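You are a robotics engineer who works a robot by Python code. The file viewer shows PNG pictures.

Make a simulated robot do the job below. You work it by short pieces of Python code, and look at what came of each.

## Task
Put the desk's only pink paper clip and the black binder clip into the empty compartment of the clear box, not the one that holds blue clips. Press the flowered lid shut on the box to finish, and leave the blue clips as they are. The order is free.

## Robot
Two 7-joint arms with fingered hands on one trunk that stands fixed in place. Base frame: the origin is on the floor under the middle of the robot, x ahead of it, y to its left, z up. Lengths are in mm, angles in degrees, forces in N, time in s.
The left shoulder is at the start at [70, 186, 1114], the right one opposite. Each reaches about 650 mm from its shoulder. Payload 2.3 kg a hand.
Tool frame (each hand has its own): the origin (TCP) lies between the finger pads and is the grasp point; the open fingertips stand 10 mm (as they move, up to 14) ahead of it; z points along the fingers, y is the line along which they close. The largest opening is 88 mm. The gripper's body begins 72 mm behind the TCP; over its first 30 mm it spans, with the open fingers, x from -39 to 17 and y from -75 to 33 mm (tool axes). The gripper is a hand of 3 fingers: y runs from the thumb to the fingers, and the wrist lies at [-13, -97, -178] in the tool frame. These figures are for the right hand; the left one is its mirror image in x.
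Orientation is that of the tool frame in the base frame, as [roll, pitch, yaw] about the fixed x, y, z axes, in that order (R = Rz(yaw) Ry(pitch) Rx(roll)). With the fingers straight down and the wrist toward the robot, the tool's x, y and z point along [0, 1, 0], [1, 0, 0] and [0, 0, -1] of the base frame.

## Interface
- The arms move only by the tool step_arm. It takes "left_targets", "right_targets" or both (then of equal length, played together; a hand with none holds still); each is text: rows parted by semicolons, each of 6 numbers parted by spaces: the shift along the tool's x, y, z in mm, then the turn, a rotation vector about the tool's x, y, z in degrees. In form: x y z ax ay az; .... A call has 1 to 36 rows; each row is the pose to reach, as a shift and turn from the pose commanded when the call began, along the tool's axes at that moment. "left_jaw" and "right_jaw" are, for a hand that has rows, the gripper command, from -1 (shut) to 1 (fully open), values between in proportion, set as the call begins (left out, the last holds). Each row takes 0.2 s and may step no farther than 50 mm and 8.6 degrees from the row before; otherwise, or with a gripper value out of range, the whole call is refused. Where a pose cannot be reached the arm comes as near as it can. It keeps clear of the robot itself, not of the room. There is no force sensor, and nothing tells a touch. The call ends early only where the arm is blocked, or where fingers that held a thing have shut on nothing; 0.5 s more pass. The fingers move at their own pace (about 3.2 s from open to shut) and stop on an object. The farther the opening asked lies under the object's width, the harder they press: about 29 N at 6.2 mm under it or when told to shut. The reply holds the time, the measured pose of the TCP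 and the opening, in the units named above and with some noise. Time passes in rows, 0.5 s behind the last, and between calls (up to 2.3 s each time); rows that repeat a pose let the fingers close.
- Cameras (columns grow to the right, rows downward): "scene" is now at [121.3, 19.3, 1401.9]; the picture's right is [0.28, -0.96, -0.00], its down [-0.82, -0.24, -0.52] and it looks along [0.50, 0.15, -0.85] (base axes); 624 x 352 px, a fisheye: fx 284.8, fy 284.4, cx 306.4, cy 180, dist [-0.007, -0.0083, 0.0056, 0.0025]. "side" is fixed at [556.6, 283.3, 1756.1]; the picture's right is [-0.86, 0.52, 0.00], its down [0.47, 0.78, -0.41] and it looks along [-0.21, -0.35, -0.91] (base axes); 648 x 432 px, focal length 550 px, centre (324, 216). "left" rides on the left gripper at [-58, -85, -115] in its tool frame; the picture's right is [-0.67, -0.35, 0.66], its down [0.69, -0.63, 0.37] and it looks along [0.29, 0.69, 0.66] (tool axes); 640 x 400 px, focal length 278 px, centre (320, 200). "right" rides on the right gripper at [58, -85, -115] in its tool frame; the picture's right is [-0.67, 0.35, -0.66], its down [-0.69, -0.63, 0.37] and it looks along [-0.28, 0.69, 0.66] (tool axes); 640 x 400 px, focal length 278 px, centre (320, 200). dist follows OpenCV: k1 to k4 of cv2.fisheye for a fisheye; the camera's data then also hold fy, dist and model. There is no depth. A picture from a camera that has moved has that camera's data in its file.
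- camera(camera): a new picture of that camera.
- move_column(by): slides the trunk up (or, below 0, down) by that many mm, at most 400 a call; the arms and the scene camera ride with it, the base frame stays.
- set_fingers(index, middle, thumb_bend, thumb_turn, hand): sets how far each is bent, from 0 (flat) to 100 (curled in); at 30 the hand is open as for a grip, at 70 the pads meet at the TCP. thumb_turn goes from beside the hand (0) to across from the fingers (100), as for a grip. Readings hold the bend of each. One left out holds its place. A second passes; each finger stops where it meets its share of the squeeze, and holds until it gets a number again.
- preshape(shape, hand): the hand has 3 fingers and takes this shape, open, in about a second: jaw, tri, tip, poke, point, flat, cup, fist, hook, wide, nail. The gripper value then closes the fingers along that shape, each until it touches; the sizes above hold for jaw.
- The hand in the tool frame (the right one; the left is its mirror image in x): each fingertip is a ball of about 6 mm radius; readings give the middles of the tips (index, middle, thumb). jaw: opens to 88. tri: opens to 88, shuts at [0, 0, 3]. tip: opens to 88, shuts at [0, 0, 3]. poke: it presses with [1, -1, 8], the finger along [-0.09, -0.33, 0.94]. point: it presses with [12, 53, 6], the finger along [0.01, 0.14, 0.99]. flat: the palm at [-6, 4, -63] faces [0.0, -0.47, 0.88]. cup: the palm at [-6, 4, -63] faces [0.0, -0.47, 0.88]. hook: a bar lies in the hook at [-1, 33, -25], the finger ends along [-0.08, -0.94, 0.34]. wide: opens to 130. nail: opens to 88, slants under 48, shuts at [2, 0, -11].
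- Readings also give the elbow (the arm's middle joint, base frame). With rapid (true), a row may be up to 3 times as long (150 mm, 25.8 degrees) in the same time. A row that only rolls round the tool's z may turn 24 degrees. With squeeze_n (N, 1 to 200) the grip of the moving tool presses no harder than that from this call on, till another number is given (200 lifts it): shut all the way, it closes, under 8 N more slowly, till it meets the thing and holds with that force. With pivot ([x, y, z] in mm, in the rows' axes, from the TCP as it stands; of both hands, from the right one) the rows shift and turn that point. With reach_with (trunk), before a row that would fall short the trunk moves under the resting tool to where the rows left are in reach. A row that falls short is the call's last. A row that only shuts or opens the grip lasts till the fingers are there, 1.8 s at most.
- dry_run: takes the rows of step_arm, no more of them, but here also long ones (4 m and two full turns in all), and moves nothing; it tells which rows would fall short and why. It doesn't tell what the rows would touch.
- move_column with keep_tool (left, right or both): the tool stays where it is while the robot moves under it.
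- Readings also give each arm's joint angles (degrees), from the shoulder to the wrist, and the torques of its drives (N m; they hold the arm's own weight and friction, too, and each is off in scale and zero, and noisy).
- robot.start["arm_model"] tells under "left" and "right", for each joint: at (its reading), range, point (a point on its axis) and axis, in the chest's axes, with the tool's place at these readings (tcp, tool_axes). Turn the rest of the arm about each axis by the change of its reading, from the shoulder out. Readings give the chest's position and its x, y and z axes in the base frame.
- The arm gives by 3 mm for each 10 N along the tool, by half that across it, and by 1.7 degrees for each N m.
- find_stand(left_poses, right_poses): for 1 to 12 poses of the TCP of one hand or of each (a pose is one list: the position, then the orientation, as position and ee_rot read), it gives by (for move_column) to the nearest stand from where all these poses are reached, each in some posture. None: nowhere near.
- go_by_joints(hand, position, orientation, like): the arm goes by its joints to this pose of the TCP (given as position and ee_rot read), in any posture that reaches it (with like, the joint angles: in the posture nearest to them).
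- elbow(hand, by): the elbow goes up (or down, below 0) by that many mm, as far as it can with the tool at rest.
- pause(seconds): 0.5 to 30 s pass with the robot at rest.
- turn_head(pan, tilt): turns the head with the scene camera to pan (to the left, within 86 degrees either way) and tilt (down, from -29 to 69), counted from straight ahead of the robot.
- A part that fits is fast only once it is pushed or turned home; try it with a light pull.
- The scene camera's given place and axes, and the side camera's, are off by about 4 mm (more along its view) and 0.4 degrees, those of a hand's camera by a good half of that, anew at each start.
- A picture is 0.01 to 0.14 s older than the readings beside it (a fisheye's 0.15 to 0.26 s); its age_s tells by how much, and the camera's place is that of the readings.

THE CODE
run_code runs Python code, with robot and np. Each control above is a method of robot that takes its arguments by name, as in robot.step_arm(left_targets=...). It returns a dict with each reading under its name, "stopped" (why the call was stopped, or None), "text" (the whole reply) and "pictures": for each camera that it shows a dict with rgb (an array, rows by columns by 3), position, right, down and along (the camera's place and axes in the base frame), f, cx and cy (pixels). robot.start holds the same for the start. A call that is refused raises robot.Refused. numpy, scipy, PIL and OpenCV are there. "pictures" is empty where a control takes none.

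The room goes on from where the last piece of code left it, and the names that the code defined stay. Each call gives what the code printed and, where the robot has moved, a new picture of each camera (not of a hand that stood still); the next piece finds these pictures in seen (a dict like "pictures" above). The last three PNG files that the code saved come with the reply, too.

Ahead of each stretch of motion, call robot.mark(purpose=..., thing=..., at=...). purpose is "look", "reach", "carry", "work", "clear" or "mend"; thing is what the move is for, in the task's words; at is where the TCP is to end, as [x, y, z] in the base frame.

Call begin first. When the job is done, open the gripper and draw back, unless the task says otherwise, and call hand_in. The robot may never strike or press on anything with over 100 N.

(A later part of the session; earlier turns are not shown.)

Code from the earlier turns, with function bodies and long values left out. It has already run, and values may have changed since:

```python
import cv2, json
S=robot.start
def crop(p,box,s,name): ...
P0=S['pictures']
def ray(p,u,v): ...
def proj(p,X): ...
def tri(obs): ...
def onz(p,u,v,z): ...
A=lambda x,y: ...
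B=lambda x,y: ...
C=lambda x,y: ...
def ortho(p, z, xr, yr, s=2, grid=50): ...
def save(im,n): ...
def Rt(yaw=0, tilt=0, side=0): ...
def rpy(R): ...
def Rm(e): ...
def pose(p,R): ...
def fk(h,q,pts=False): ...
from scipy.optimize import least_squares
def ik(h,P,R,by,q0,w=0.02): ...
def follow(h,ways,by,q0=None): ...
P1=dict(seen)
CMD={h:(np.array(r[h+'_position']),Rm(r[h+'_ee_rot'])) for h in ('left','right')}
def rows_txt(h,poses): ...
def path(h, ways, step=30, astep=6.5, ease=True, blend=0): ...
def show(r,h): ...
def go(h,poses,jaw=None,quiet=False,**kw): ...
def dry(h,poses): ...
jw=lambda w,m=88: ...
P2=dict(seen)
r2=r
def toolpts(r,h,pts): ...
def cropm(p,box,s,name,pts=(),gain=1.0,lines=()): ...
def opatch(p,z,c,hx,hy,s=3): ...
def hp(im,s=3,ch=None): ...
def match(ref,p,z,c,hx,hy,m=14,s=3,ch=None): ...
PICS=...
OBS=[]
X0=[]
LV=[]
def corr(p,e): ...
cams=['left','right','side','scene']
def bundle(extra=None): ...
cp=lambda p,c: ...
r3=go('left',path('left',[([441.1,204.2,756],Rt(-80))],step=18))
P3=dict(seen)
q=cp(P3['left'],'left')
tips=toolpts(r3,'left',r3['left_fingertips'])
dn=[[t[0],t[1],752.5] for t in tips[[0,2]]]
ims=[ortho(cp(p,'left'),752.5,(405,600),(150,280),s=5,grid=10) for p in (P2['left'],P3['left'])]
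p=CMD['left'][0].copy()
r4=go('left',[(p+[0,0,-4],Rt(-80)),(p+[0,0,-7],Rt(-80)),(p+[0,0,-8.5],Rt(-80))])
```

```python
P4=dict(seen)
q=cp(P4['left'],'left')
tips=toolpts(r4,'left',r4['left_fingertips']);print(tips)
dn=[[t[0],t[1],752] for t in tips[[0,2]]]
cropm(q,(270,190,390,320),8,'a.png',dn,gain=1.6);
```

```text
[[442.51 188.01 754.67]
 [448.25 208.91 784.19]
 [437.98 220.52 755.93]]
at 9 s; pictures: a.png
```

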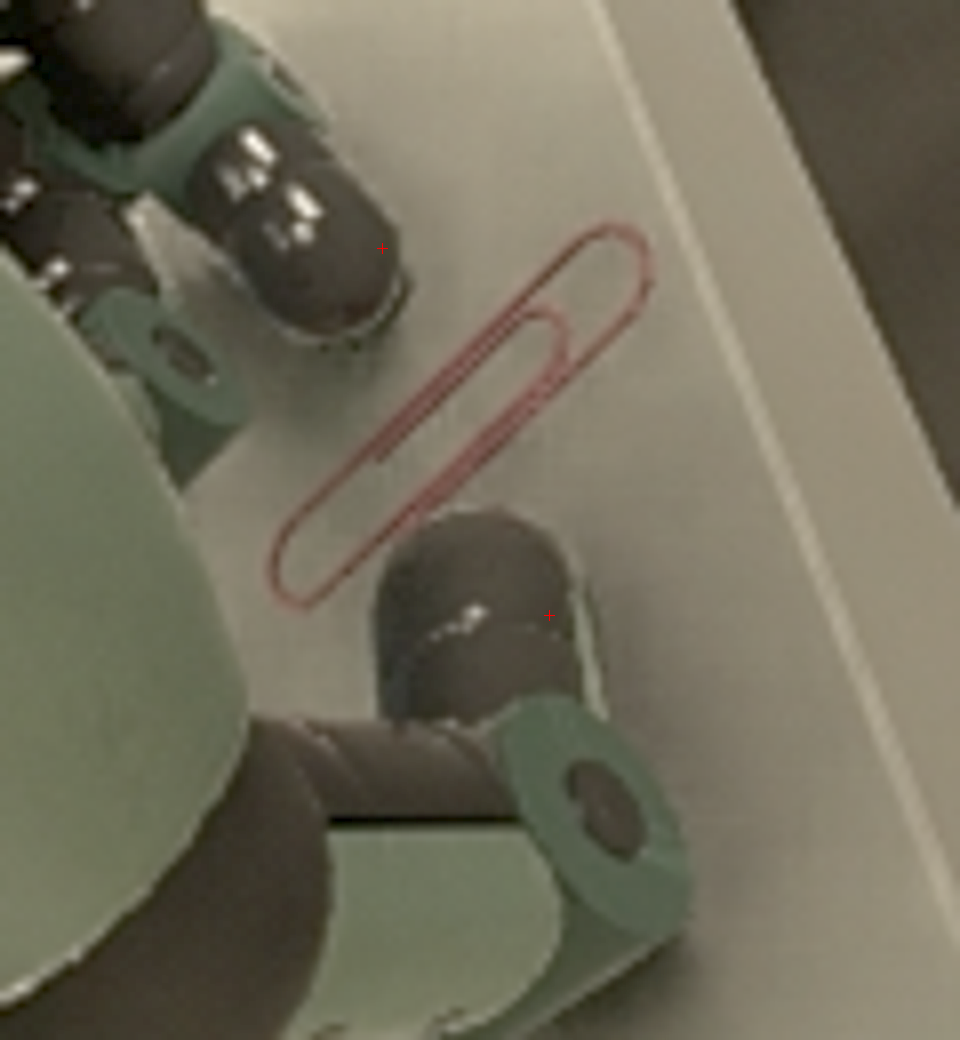

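```python
def camshift(pa,pb,cam,z,patches,guess):
    qa=cp(pa,cam);qb=dict(qa);qb['rgb']=pb['rgb'];qb['position']=qa['position']+guess
    ob=[]
    for c,hx,hy in patches:
        m=match(qa,qb,z,np.array(c,float),hx,hy,m=8)
        if m and m[1]>0.7: ob.append(([c[0],c[1],z],m[0]))
    def f(d):
        q=dict(qa);q['position']=qa['position']+d
        return np.concatenate([proj(q,X)[0]-uv for X,uv in ob])
    s=least_squares(f,guess);return s.x,len(ob),np.abs(s.fun).max()
PT=[((428,202.5),8,7),((510,243),14,7),((567,225),12,8),((535,232),8,8),((598,202),16,12)]
print(camshift(P3['left'],P4['left'],'left',752.5,PT,np.array([0,0,-8.5])))
for rr,pp in((r2,P2),(r3,P3),(r4,P4)):
    print(rr['left_position'],pp['left']['position'],pp['left']['position']-rr['left_position'],fk('left',rr['left_joint angles'])[0])
```

```text
(array([ 0.84,  0.09, -8.72]), 5, np.float64(0.39816982961241365))
[439.4, 204.4, 816.3] [367.1 278.1 929.3] [-72.3  73.7 113. ] [ 432.16  205.42 -135.17]
[441.3, 205.7, 755.4] [370.3 280.2 868.5] [-71.   74.5 113.1] [ 434.6   206.12 -195.85]
[441.4, 204.8, 744.8] [370.  280.2 861.1] [-71.4  75.4 116.3] [ 435.5   206.18 -204.51]
at 9 s; pictures: none, as the robot has not moved
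```

```python
p=CMD['left'][0].copy()
r5=go('left',[(p+[-0.4,0,-2],Rt(-80))])
print(fk('left',r5['left_joint angles'])[0])
c=r5['pictures'].get('left') or robot.camera(camera='left')['pictures']['left']
print(camshift(P3['left'],c,'left',752.5,PT,np.array([0.4,0,-10.5])))
cropm(c,(270,190,390,320),8,'a.png',gain=1.6);
```

```text
stopped: None t 10.1
  position [441.5, 204.6, 745.4]
  ee_rot [-179.9, 0.0, 10.2]
  grip_width 18.8
  bend [72.0, 93.0, 50.0, 100.0]
  fingertips [[-1.5, 14.5, -10.4], [7.4, -2.9, -39.4], [-0.6, -16.1, -11.1]]
  joint angles [117.9, 4.3, -25.6, 72.2, -117.5, 71.6, 48.3]
  joint torques [6.71, -0.71, -0.64, -1.3, 0.14, 0.26, 0.07]
  elbow [280.1, 215.8, 1041.0]
  chest [4.2, -0.6, 952.9]  cmd [440.7 204.2 745.5]
[ 435.29  205.2  -205.64]
(array([-0.17, -0.55, -8.91]), 5, np.float64(0.35047968166929877))
at 10 s; pictures: scene, side, a.png
```

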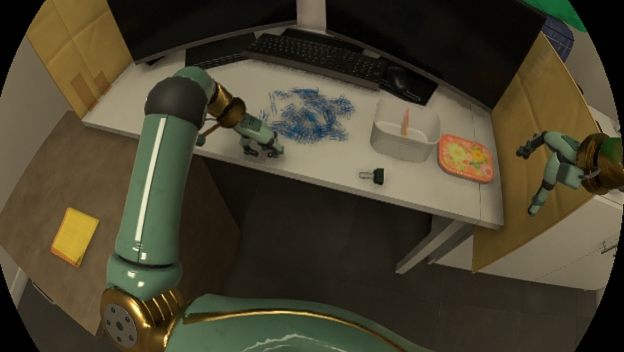

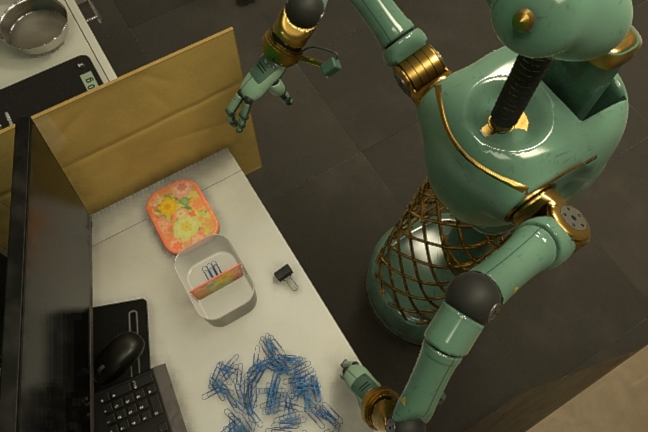

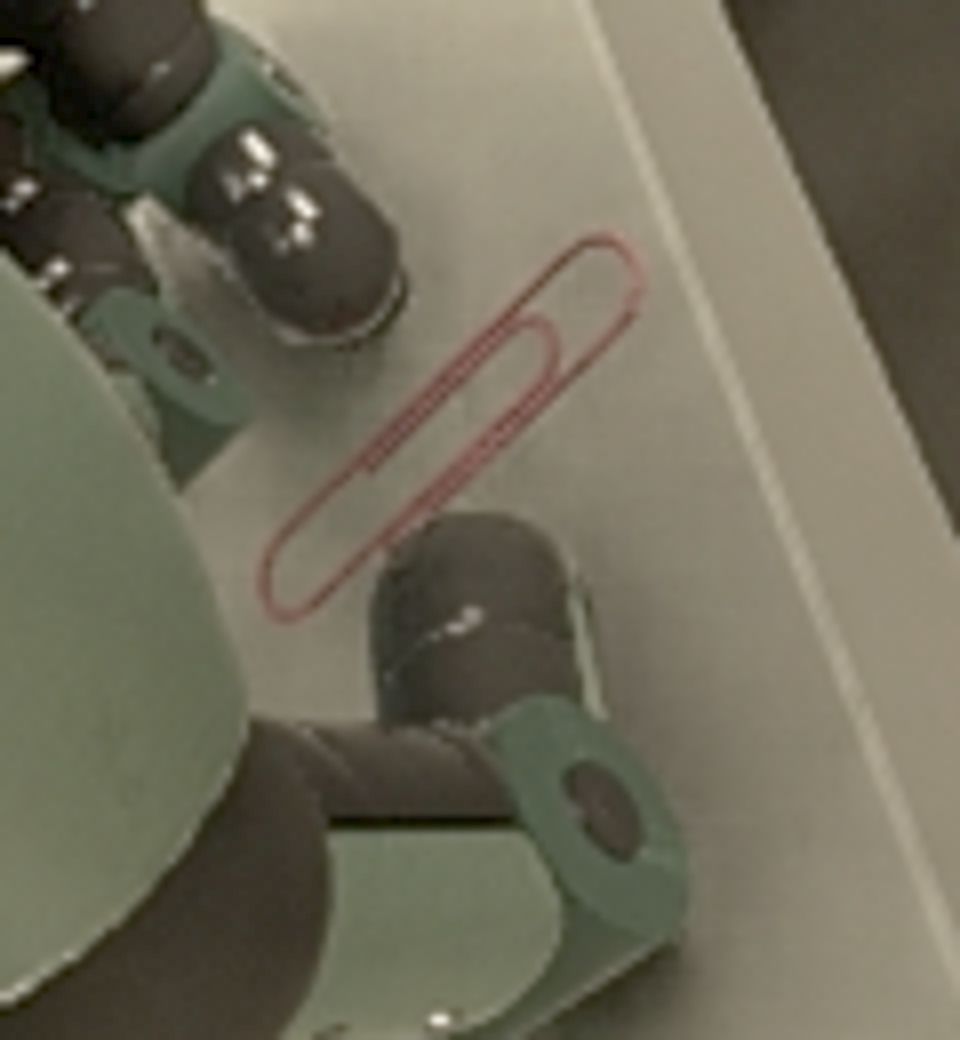

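```python
p=CMD['left'][0].copy()
r6=go('left',[(p,Rt(-80))],jaw=-1,squeeze_n=5)
c=robot.camera(camera='left')['pictures']['left']
cropm(c,(270,190,390,320),8,'a.png',gain=1.6);
```

```text
stopped: None t 11.7
  position [441.3, 204.9, 745.0]
  ee_rot [-179.9, 0.0, 10.2]
  grip_width 4.7
  bend [75.0, 97.0, 50.0, 100.0]
  fingertips [[-3.2, 6.4, -11.3], [7.4, -3.3, -45.0], [-1.3, -11.7, -11.7]]
  joint angles [117.8, 4.4, -25.7, 72.1, -117.6, 71.7, 48.2]
  joint torques [7.15, -0.27, -0.88, -1.23, 0.1, 0.07, 0.01]
  elbow [280.1, 215.8, 1041.0]
  chest [4.3, -0.9, 952.8]  cmd [440.7 204.2 745.5]
at 12 s; pictures: scene, left, side, a.png
```

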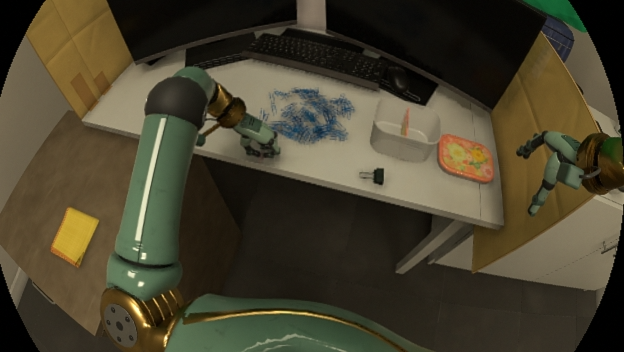

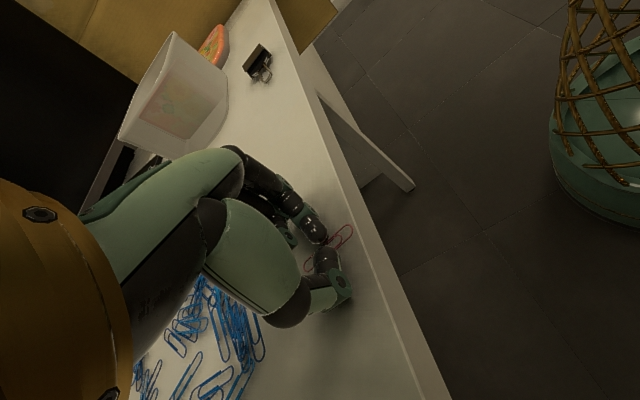

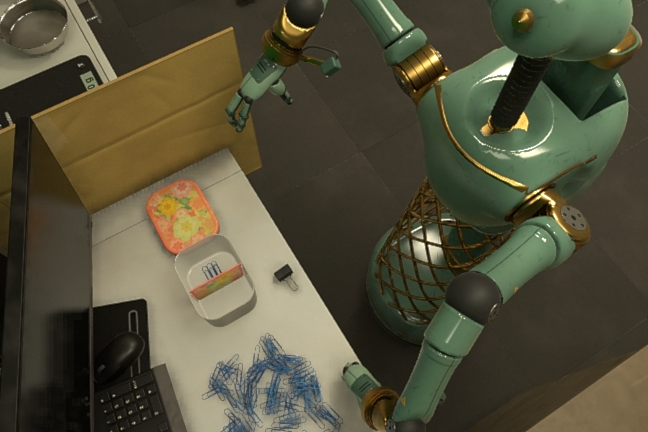

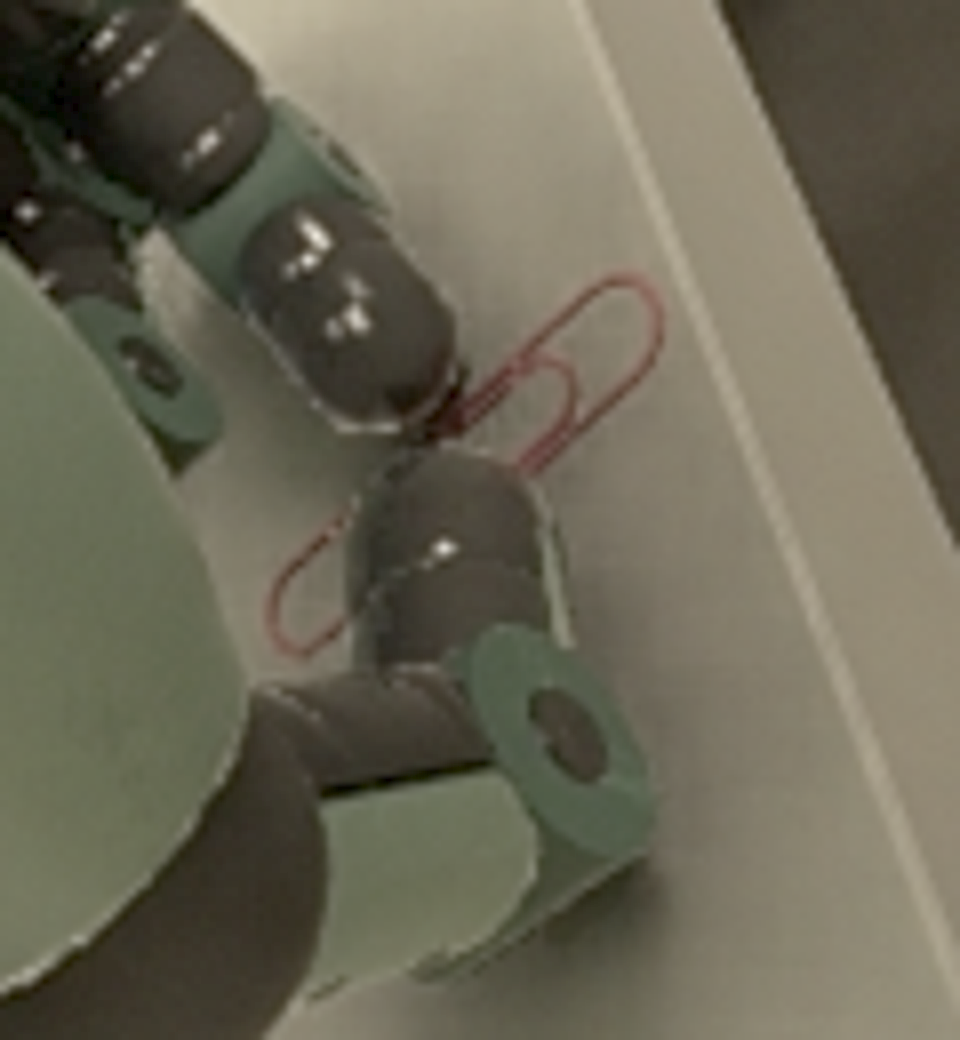

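```python
robot.mark(purpose='carry',thing='pink paper clip',at=[565,-43,775])
p=CMD['left'][0].copy()
r7=go('left',[(p+[0,0,z],Rt(-80)) for z in (3,10,18,26)])
c=robot.camera(camera='left')['pictures']['left']
cropm(c,(270,190,390,320),8,'a.png',gain=1.6);
```

```text
stopped: None t 13.0
  position [440.8, 204.5, 771.0]
  ee_rot [-179.9, 0.1, 10.2]
  grip_width 0.0
  bend [76.0, 96.0, 52.0, 100.0]
  fingertips [[-2.4, 3.2, -11.5], [8.4, -3.5, -43.0], [-2.2, -6.9, -11.8]]
  joint angles [121.9, 3.3, -27.2, 72.9, -118.7, 74.5, 50.5]
  joint torques [8.37, -0.19, -0.91, -1.85, 0.33, 0.3, 0.04]
  elbow [275.7, 209.5, 1055.6]
  chest [4.8, -0.3, 953.3]  cmd [440.7 204.2 771.5]
at 13 s; pictures: scene, left, side, a.png
```

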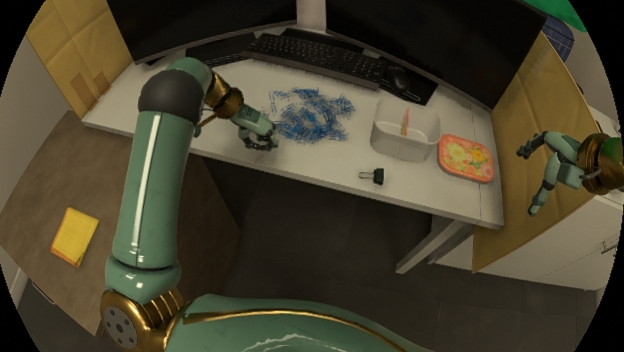

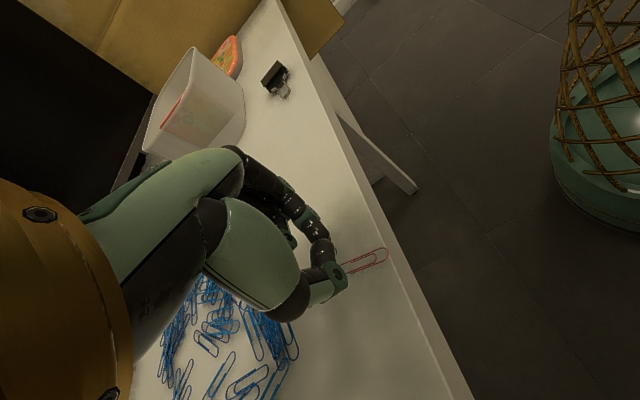

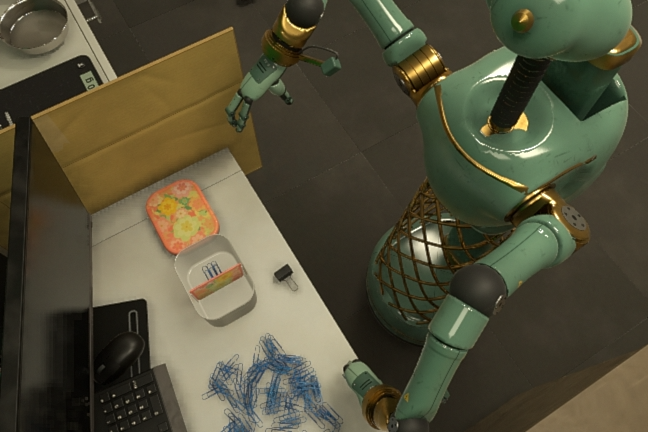

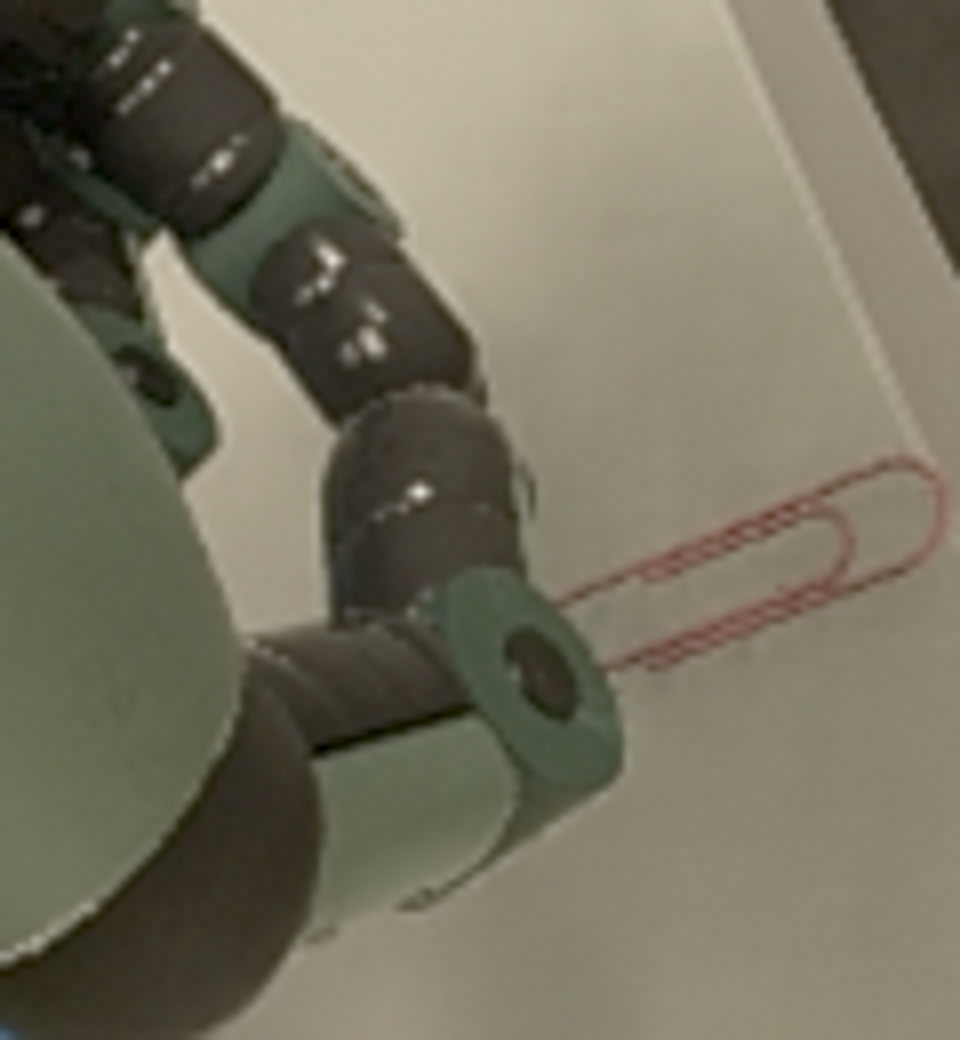

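```python
P7=dict(seen)
ims=[ortho(cp(p,'left'),752.5,(395,500),(160,260),s=7,grid=10) for p in (P4['left'],P7['left'])]
save(np.hstack(ims),'a.png')
cropm(P7['scene'],(225,100,300,180),12,'b.png',gain=1.4);
```

```text
at 13 s; pictures: a.png, b.png
```

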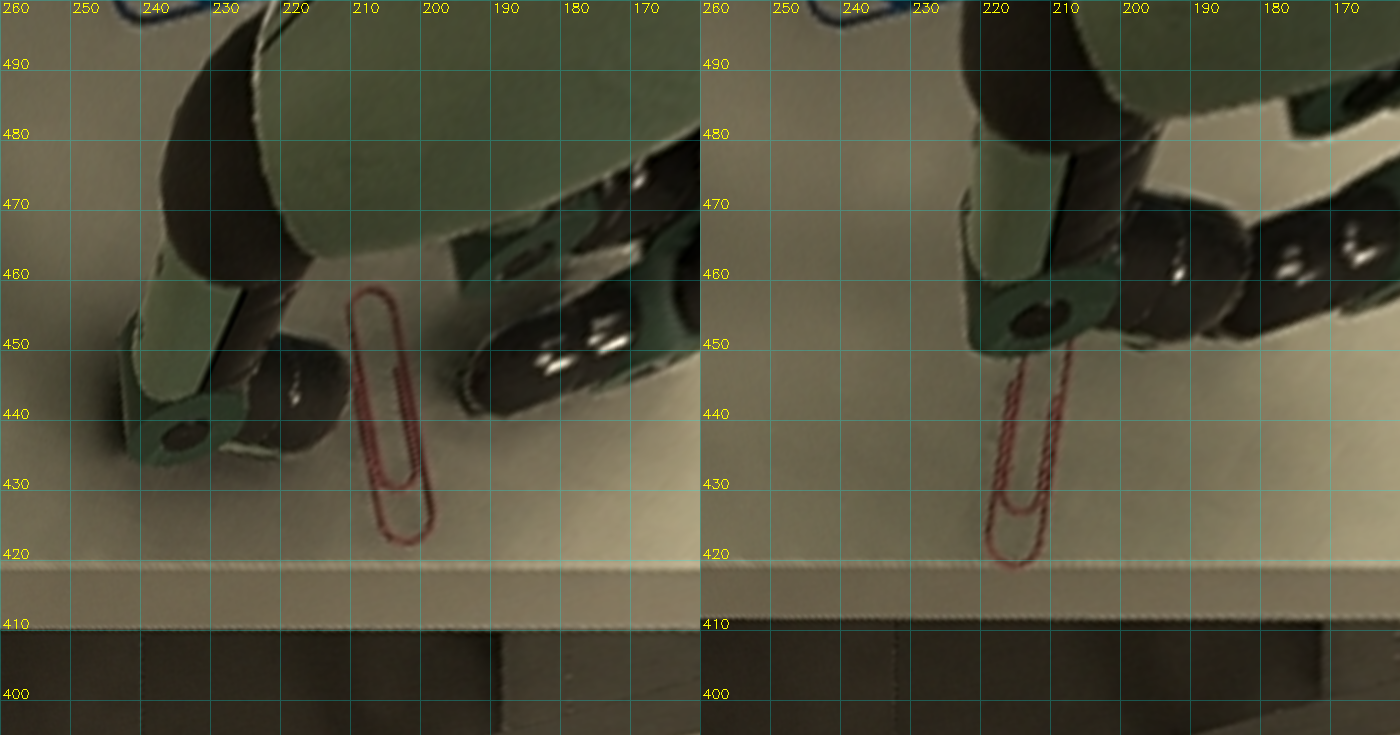

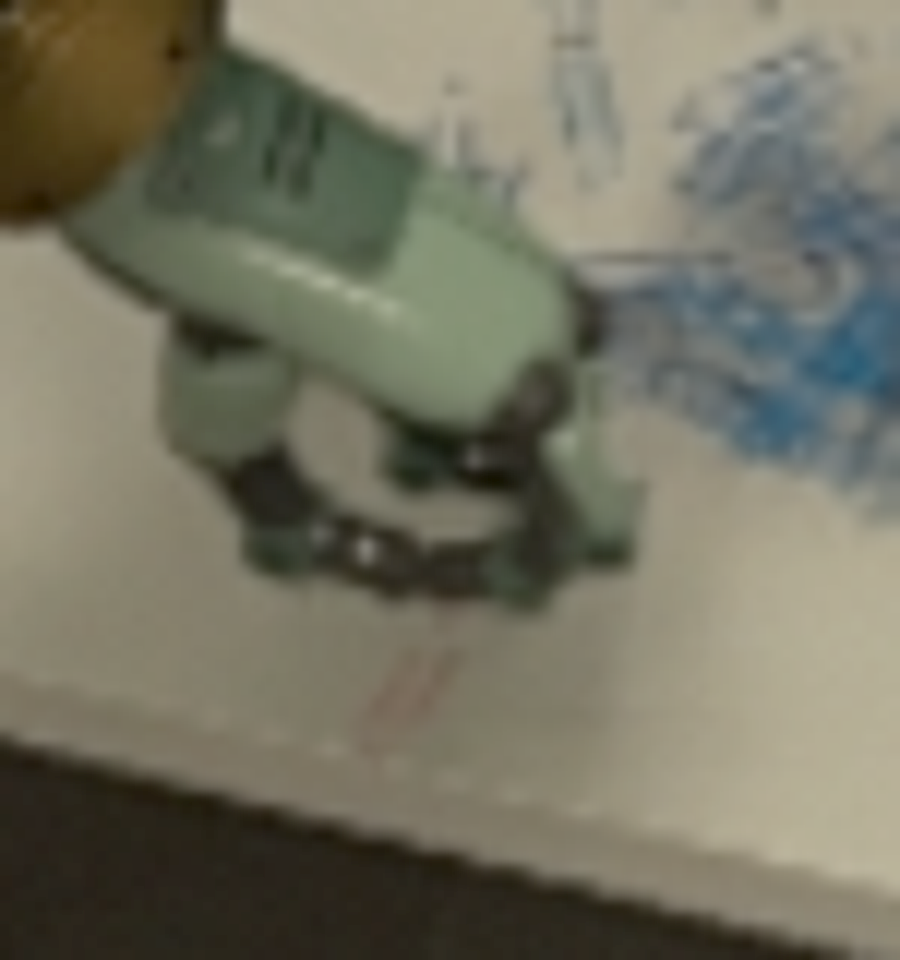

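```python
def toolcam(h,p):
    q=dict(p)
    if h=='left': q.update(position=np.array([-58.,-85,-115]))
    else: q.update(position=np.array([58.,-85,-115]))
    Rr_=Rm(S[h+'_ee_rot'])
    for k in('right','down','along'): q[k]=Rr_.T@P0[h][k]
    return q
def onx(p,u,v,x):
    o,d=ray(p,u,v);return o+d*(x-o[0])/d[0]
tc=toolcam('left',P3['left'])
for nm,(u,v),xs in [('thumb IP disc',(603,810),(-6,-8)),('index DIP disc',(292,82),(-7,-9)),('index nail edge mid',(375,335),(-2,)),('index nail near corner',(410,285),(-5,-6)),('thumb nail near front',(587,580),(-4.5,-5.5,-6.5)),('thumb nail near back',(598,700),(-4.5,-5.5,-6.5)),('thumb ball',(478,610),(-0.6,)),('index ball',(318,255),(-1.9,))]:
    print(nm,[onx(tc,270+u/8,190+v/8,x) for x in xs],[onx(cp(tc,'left'),270+u/8,190+v/8,x) for x in xs])
# side view of the fingers: rectify on the tool plane x = const
def sideview(q,x,yr,zr,s=14):
    ys=np.arange(yr[0],yr[1],1/s);zs=np.arange(zr[0],zr[1],1/s);ZZ,YY=np.meshgrid(zs,ys,indexing='ij')
    uv=proj(q,np.stack([np.full(ZZ.size,x),YY.ravel(),ZZ.ravel()],1)).reshape(*ZZ.shape,2).astype(np.float32)-0.5
    im=cv2.remap((255*(q['rgb']/255.)**0.6).astype(np.uint8),uv[...,0],uv[...,1],cv2.INTER_CUBIC).copy()
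    for z in range(zr[0],zr[1],5): cv2.line(im,(0,(z-zr[0])*s),(im.shape[1],(z-zr[0])*s),(0,160,160),1);cv2.putText(im,str(z),(0,(z-zr[0])*s),0,0.5,(255,255,0))
    for y in range(yr[0],yr[1],5): cv2.line(im,((y-yr[0])*s,0),((y-yr[0])*s,im.shape[0]),(0,160,160),1);cv2.putText(im,str(y),((y-yr[0])*s,12),0,0.5,(255,255,0))
    return im
save(np.vstack([sideview(tc,-6,(-50,45),(-35,5)),sideview(toolcam('left',P7['left']),-6.5,(-50,45),(-35,5))]),'a.png')
im1=cropm(P1['left'],(330,285,410,365),9,None,gain=1.8);im2=cropm(P1['left'],(255,150,335,230),9,None,gain=1.8)
save(np.hstack([im1,im2]),'b.png')
```

```text
thumb IP disc [array([ -6.  , -32.66, -18.57]), array([ -8.  , -34.67, -22.28])] [array([ -6.  , -34.38, -20.17]), array([ -8.  , -36.39, -23.88])]
index DIP disc [array([ -7.  ,  27.54, -15.63]), array([ -9.  ,  23.13, -19.52])] [array([ -7.  ,  26.66, -16.7 ]), array([ -9.  ,  22.24, -20.62])]
index nail edge mid [array([ -2.  ,   8.48, -11.4 ])] [array([ -2.  ,   7.19, -12.7 ])]
index nail near corner [array([-5.  , 11.38, -9.34]), array([ -6.  ,   9.56, -11.33])] [array([ -5.  ,  10.16, -10.54]), array([ -6.  ,   8.35, -12.54])]
thumb nail near front [array([ -4.5 , -12.56,  -4.73]), array([ -5.5 , -13.92,  -6.79]), array([ -6.5 , -15.27,  -8.85])] [array([ -4.5 , -14.13,  -6.12]), array([ -5.5 , -15.48,  -8.18]), array([ -6.5 , -16.83, -10.25])]
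thumb nail near back [array([ -4.5 , -22.92, -10.64]), array([ -5.5 , -24.08, -12.59]), array([ -6.5 , -25.24, -14.54])] [array([ -4.5 , -24.58, -12.14]), array([ -5.5 , -25.74, -14.09]), array([ -6.5 , -26.9 , -16.04])]
thumb ball [array([ -0.6 , -13.78, -11.97])] [array([ -0.6 , -15.36, -13.47])]
index ball [array([ -1.9 ,  15.37, -13.69])] [array([ -1.9 ,  14.19, -14.95])]
at 13 s; pictures: a.png, b.png
```

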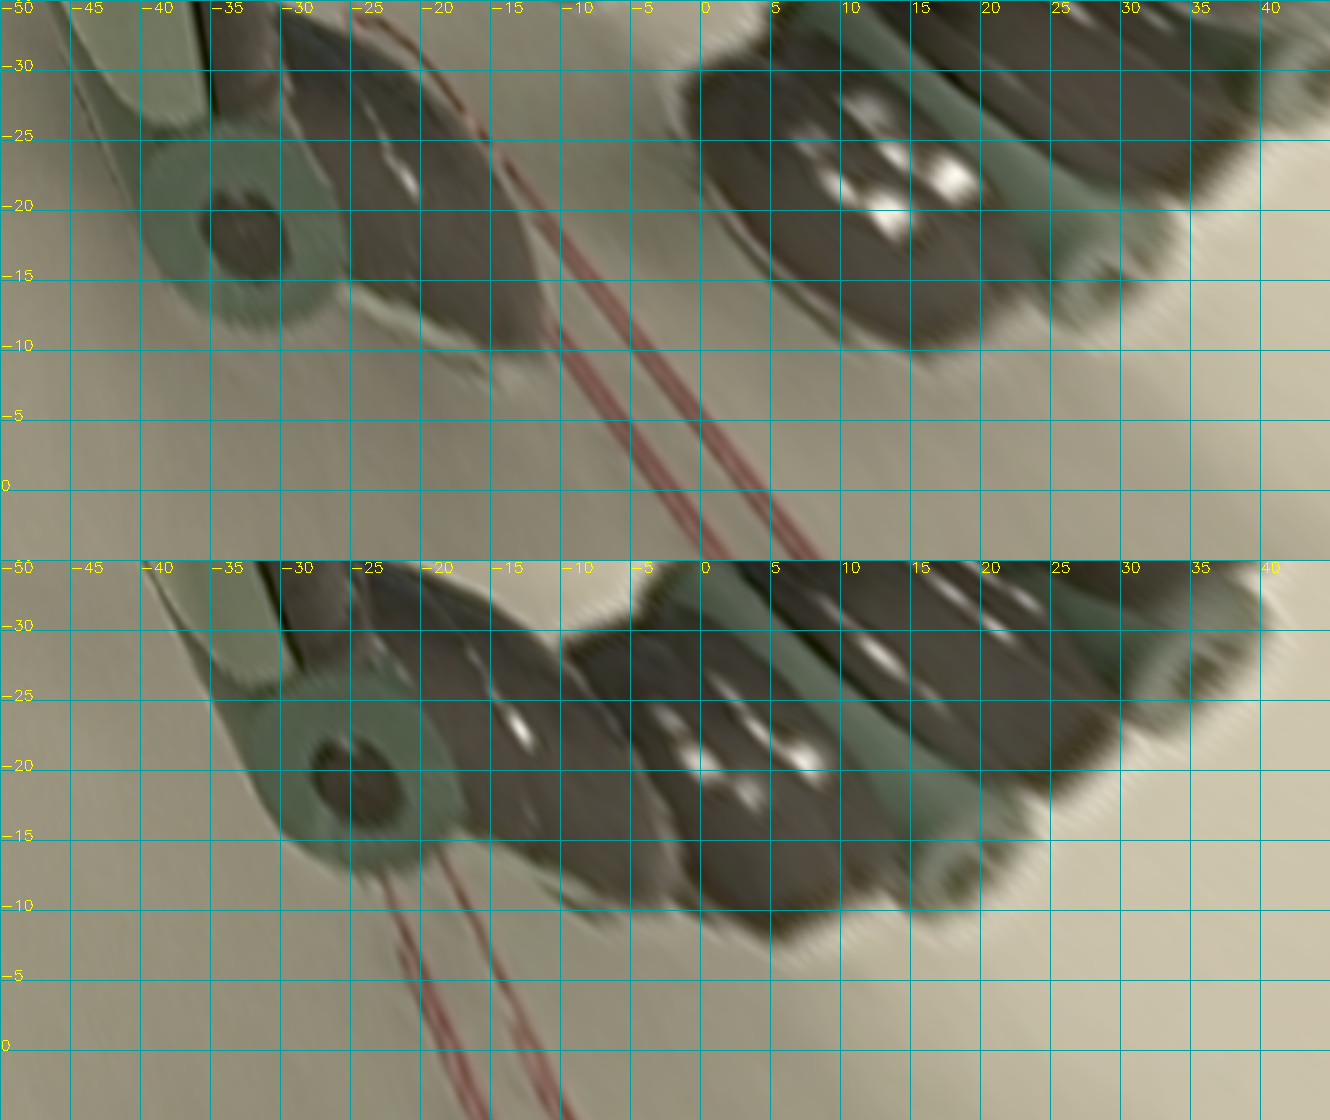

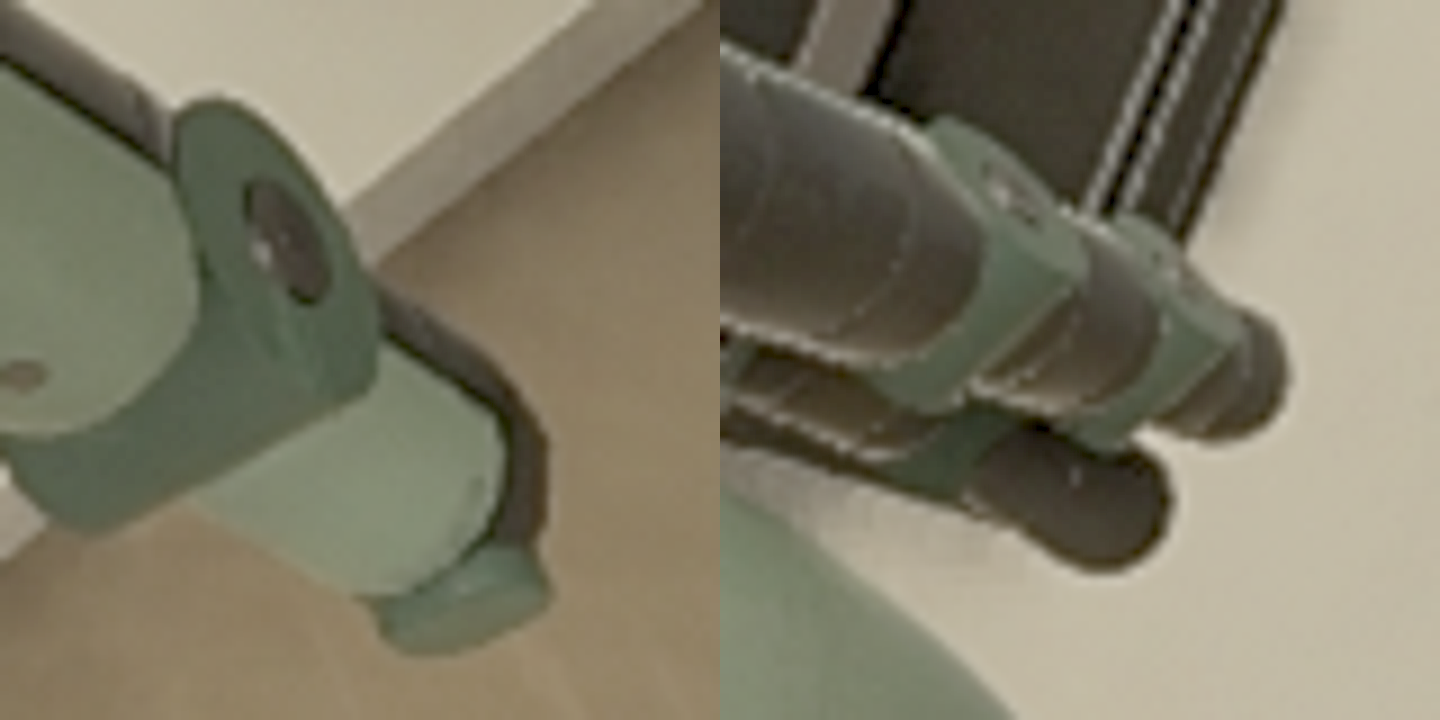

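```python
FT=[('left',[-4.5,48.9,2.4],(255+56.4,150+41.3)),('left',[8.9,49.7,3.4],(255+42.8,150+56.1)),('left',[-1.9,16.7,-9.9],(270+318/8,190+255/8)),('left',[-0.6,-16.1,-11.1],(270+478/8,190+612/8)),('left',[-2.2,-6.9,-11.8],(270+420/8,190+484/8))]
for h,X,uv in FT: print(uv,proj(tc,X)[0],proj(cp(tc,'left'),X)[0])
def balls(q,tips,box,s,rad=6,gain=1.8):
    im=cropm(q,box,s,None,gain=gain)
    for t in tips:
        t=np.array(t,float);d=t-q['position'];d/=np.linalg.norm(d);a=np.cross(d,[0,0,1]);a/=np.linalg.norm(a);b=np.cross(d,a)
        th=np.linspace(0,2*np.pi,40);uv=((proj(q,t+rad*(np.outer(np.cos(th),a)+np.outer(np.sin(th),b)))-box[:2])*s).astype(np.int32)
        cv2.polylines(im,[uv],True,(255,255,0),1,cv2.LINE_AA)
    return im
a=[balls(toolcam('left',P1['left']),S['left_fingertips'],(275,165,335,225),8),balls(toolcam('left',P1['left']),S['left_fingertips'],(345,305,405,365),8),
balls(toolcam('left',P3['left']),r3['left_fingertips'],(290,205,370,285),6)]
b=[balls(toolcam('right',P1['right']),S['right_fingertips'],(305,165,365,225),8),balls(toolcam('right',P1['right']),S['right_fingertips'],(235,310,295,370),8),
balls(toolcam('left',P7['left']),r7['left_fingertips'],(290,205,370,285),6)]
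save(np.vstack([np.hstack(a),np.hstack(b)]),'a.png')
```

```text
(311.4, 191.3) [312.7  192.43] [313.17 192.28]
(297.8, 206.1) [300.39 205.78] [301.08 205.45]
(309.75, 221.875) [313.61 222.35] [314.37 221.6 ]
(329.75, 266.5) [332.71 270.47] [333.4  268.43]
(322.5, 250.5) [327.06 253.31] [327.78 251.75]
at 13 s; pictures: a.png
```

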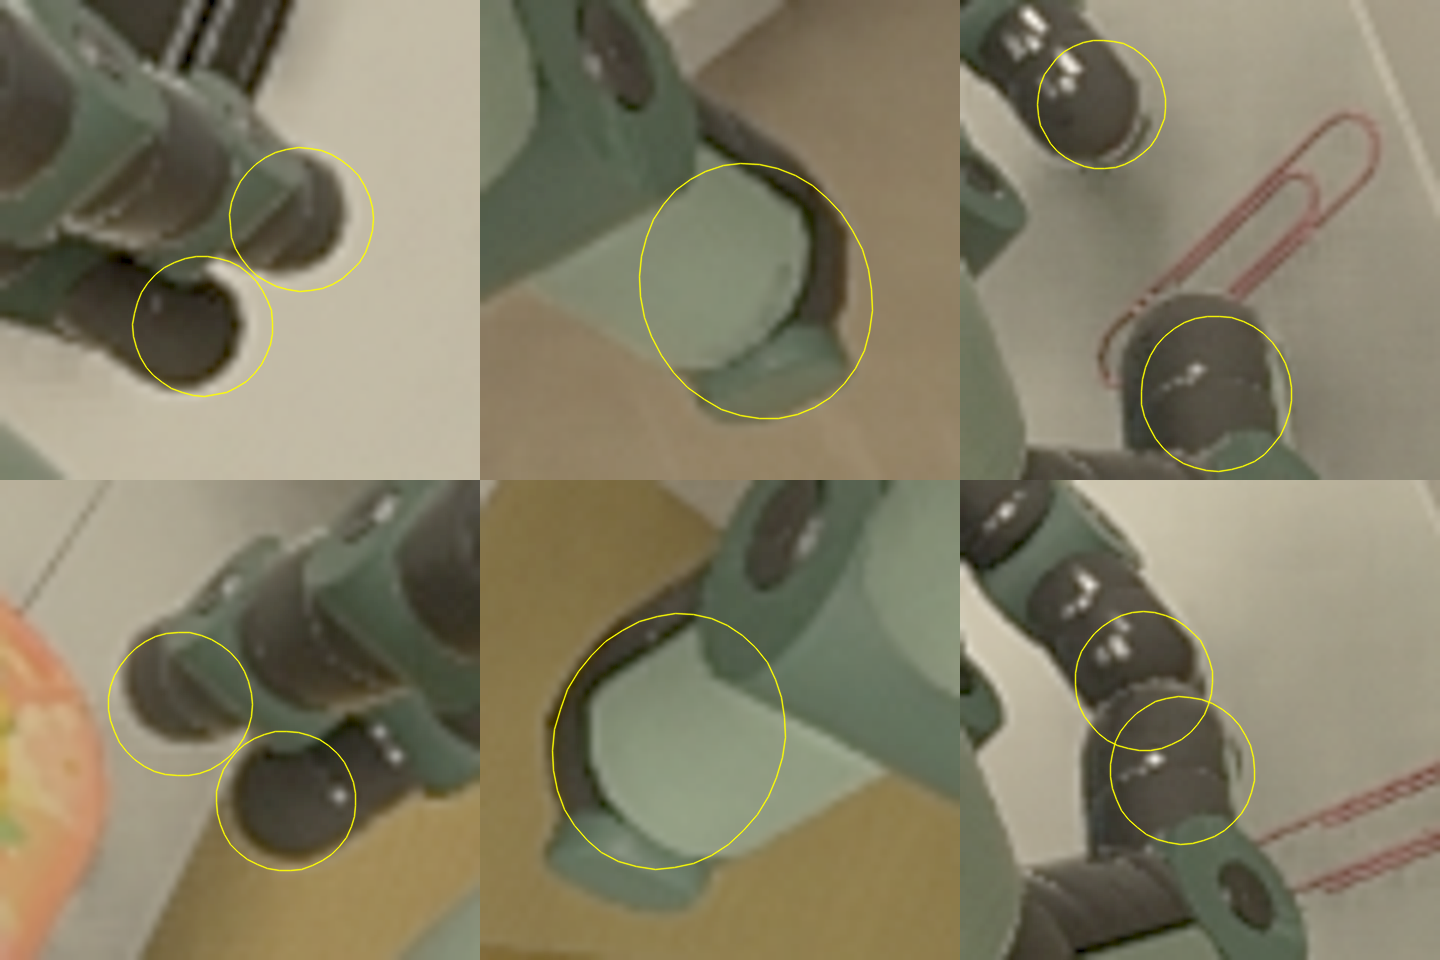

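```python
def toolcam(h,p):
    q=dict(p);q['position']=np.array([-58.3 if h=='left' else 58.3,-85.2,-114.7])
    Rr_=Rm(S[h+'_ee_rot'])
    for k in('right','down','along'): q[k]=Rr_.T@P0[h][k]
    return q
TC={h:toolcam(h,P0[h]) for h in('left','right')}
FT=[('left',[-4.5,48.9,2.4],(275+284/8,165+209/8)),('left',[8.9,49.7,3.4],(275+181/8,165+326/8)),('left',[-1.9,16.7,-9.9],(290+(1087-960)/6,205+103/6)),('left',[-0.6,-16.1,-11.1],(290+(1198-960)/6,205+376/6)),('left',[-2.2,-6.9,-11.8],(290+(1157-960)/6,205+(756-480)/6)),
    ('right',[4.8,48.7,2.4],(305+186/8,165+(680-480)/8)),('right',[-8.5,50.5,2.9],(305+293/8,165+(797-480)/8))]
def bundle(zd=750.5):
    names=list(PICS);nF=len(X0)
    def unpack(x):
        return x[:24].reshape(4,6),x[24:24+6*len(names)].reshape(-1,6),x[24+6*len(names):-2].reshape(-1,3),x[-2:]
    def f(x):
        ce,pe,X,zz=unpack(x);res=[]
        Q={n:corr(PICS[n][0],ce[cams.index(PICS[n][1])]+pe[i]) for i,n in enumerate(names)}
        for n,k,uv in OBS: res+=list((proj(Q[n],X[k])[0]-uv)/0.3)
        for i in range(4): res+=list(ce[i]/((0.55 if i<2 else 1)*np.array([3,3,4,.3,.3,.3])))
        res+=list((pe/np.array([.8,.8,.8,.08,.08,.08])).ravel())
        for k in range(nF):
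            if LV[k]<2: res.append((X[k,2]-zz[LV[k]])/0.6)
        for h,Xt,uv in FT: res+=list((proj(corr(TC[h],ce[cams.index(h)]),Xt)[0]-uv)/1.2)
        res.append((zz[0]-zd)/0.8)
        return np.array(res)
    x0=np.r_[np.zeros(24+6*len(names)),np.ravel(X0),751,764]
    s=least_squares(f,x0,loss='soft_l1',f_scale=2)
    return unpack(s.x),s.cost
(ce,pe,X,zz),cost=bundle();print(ce,pe,zz,cost,X[[0,9,10]],sep='\n')
CE={c:ce[i] for i,c in enumerate(cams)};PE={n:pe[i] for i,n in enumerate(PICS)}
for h,Xt,uv in FT: print(proj(cp(TC[h],h),Xt)[0]-uv)
def handcam(h,pic,P,R):
    q=cp(toolcam(h,pic),h);q['position']=np.array(P)+R@q['position']
    for k in('right','down','along'): q[k]=R@q[k]
    return q
RL=Rm([-179.9,0.07,10.2])
ims=[ortho(handcam('left',pp,P,RL),750.5,(395,500),(160,260),s=7,grid=10) for pp,P in ((P4['left'],[441.5,205,745.8]),(P7['left'],[440.8,204.7,770.3]))]
save(np.hstack(ims),'a.png')
```

```text
[[ 0.96  0.48 -2.1  -0.02  0.07  0.19]
 [ 0.02  0.93  1.96 -0.15 -0.08 -0.14]
 [-0.36 -0.54 -3.52 -0.17 -0.32 -0.38]
 [ 1.61  2.17 -1.85 -0.04  0.22 -0.45]]
[[ 0.9   0.18 -0.19 -0.04  0.08  0.03]
 [-0.62 -0.1   0.42 -0.02 -0.05 -0.02]
 [-0.76  0.2  -0.41  0.04 -0.03  0.03]
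 [ 0.33  0.04 -0.35  0.01 -0.    0.02]
 [-1.08  0.57  0.62 -0.06 -0.04 -0.05]
 [-0.03 -0.04 -0.13 -0.01 -0.02 -0.02]
 [ 0.1   0.04  0.13 -0.   -0.   -0.03]
 [ 0.02  0.1  -0.2   0.    0.02  0.01]
 [-0.   -0.   -0.   -0.    0.   -0.  ]]
[750.8  763.36]
32.3987841267915
[[ 441.37  201.68  750.29]
 [ 452.31  -12.8   751.69]
 [ 576.42 -223.57  763.52]]
[-0.22  0.56]
[ 0.58 -0.81]
[-0.26 -1.1 ]
[-0.23  0.48]
[1.11 0.36]
[0.5  0.78]
[ 0.38 -1.56]
at 13 s; pictures: a.png
```

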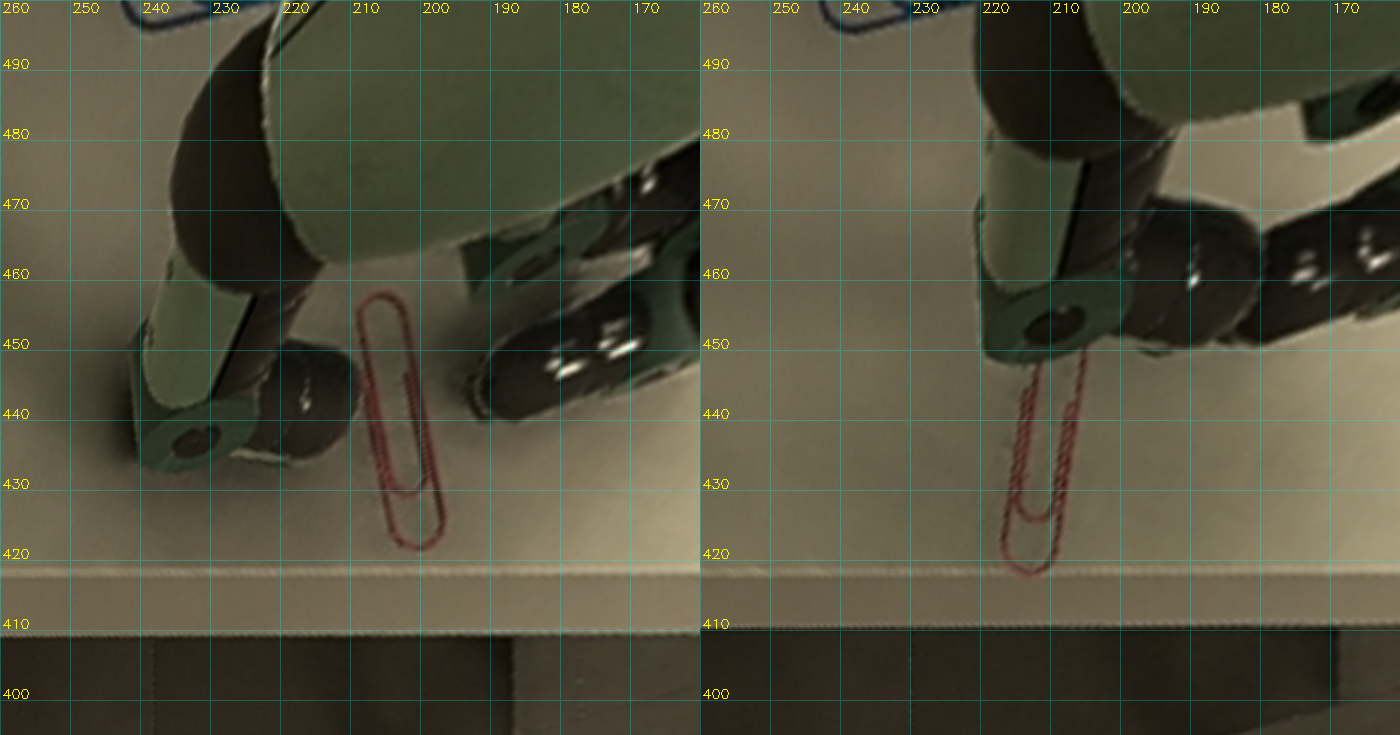

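```python
robot.mark(purpose='mend',thing='pink paper clip',at=[440,264,761])
CMD['left']=(np.array([441.0,204.8,770.3]),RL)
r8=robot.preshape(shape='point',hand='left');show(r8,'left')
tipL=np.array(r8['left_fingertips'][0])
Rp=Rt(-77,7)
print('low points', [(Rp@(np.array(t)-tipL))[2] for t in r8['left_fingertips']])
tgt=np.array([440,210,750+5.6+7])-Rp@tipL;print(tgt)
ps=path('left',[(tgt,Rp)],step=20)
dry('left',ps+[(tgt-[0,0,9],Rp)])
```

```text
stopped: None t 14.6
  position [440.8, 204.7, 770.8]
  ee_rot [-179.9, 0.1, 10.2]
  grip_width 0.0
  bend [28.0, 96.0, 100.0, 65.0]
  fingertips [[-10.7, 54.5, -1.8], [8.6, -6.1, -42.8], [-16.4, 27.3, -21.6]]
  joint angles [121.9, 3.4, -27.2, 72.9, -118.7, 74.5, 50.5]
  joint torques [8.91, -0.65, -0.83, -1.71, 0.3, 0.27, 0.05]
  elbow [275.7, 209.5, 1055.6]
  chest [4.8, -0.2, 953.3]  cmd [441.  204.8 770.3]
low points [np.float64(0.0), np.float64(33.30911000694226), np.float64(16.337567661878165)]
[438.31 264.9  754.17]
every row is in reach
left fingertips at the last pose, as now bent (base frame): [[440.0, 210.0, 753.0], [444.0, 278.0, 787.0], [429.0, 237.0, 771.0]]
at 15 s; pictures: scene, side
```

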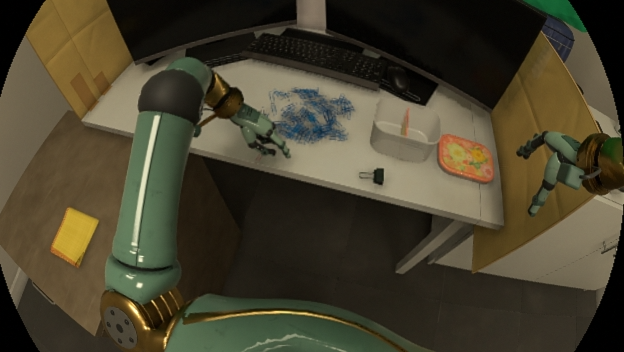

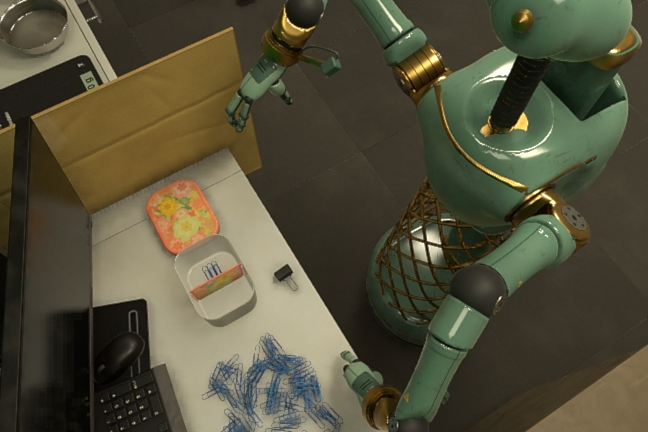

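```python
tgt=np.array([440,210,750+5.6+8])-Rp@tipL
r9=go('left',path('left',[(tgt,Rp)],step=20))
c9=robot.camera(camera='left')['pictures']['left']
def est(r,h,c):
    R=Rm(r[h+'_ee_rot']);a=np.array(r[h+'_position']);b=c['position']-R@TC[h]['position']
    print('read',a,'cam',b,'cmd',CMD[h][0]);return (a+b)/2,R
Pq,Rq=est(r9,'left',c9);q=handcam('left',c9,Pq,Rq);t=Pq+Rq@r9['left_fingertips'][0];print('tip',t)
def omark(im,xr,yr,s,pts,col=(255,255,0)):
    for p_ in pts: cv2.drawMarker(im,(int((yr[1]-p_[1])*s),int((xr[1]-p_[0])*s)),col,cv2.MARKER_CROSS,14,2)
    return im
xr,yr=(395,480),(170,255)
save(np.hstack([omark(ortho(q,750.5,xr,yr,s=8,grid=10),xr,yr,8,[t]),balls(q,[t],(270,150,355,235),8,rad=5.3)]),'a.png')
```

```text
stopped: None t 16.8
  position [437.0, 264.2, 754.9]
  ee_rot [172.9, 0.1, 13.1]
  grip_width 80.7
  bend [29.0, 100.0, 98.0, 87.0]
  fingertips [[-11.5, 53.2, 0.5], [7.5, -5.5, -48.1], [-15.4, 25.6, -22.2]]
  joint angles [114.3, 17.6, -28.6, 61.4, -118.4, 82.1, 46.8]
  joint torques [9.25, -1.33, -0.62, -1.54, 0.36, 0.33, 0.05]
  elbow [274.4, 267.0, 1022.6]
  chest [3.8, -0.2, 952.9]  cmd [438.31 264.9  755.17]
read [437.  264.2 754.9] cam [438.58 264.42 753.81] cmd [438.31 264.9  755.17]
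tip [438.58 210.23 760.45]
at 17 s; pictures: scene, left, side, a.png
```

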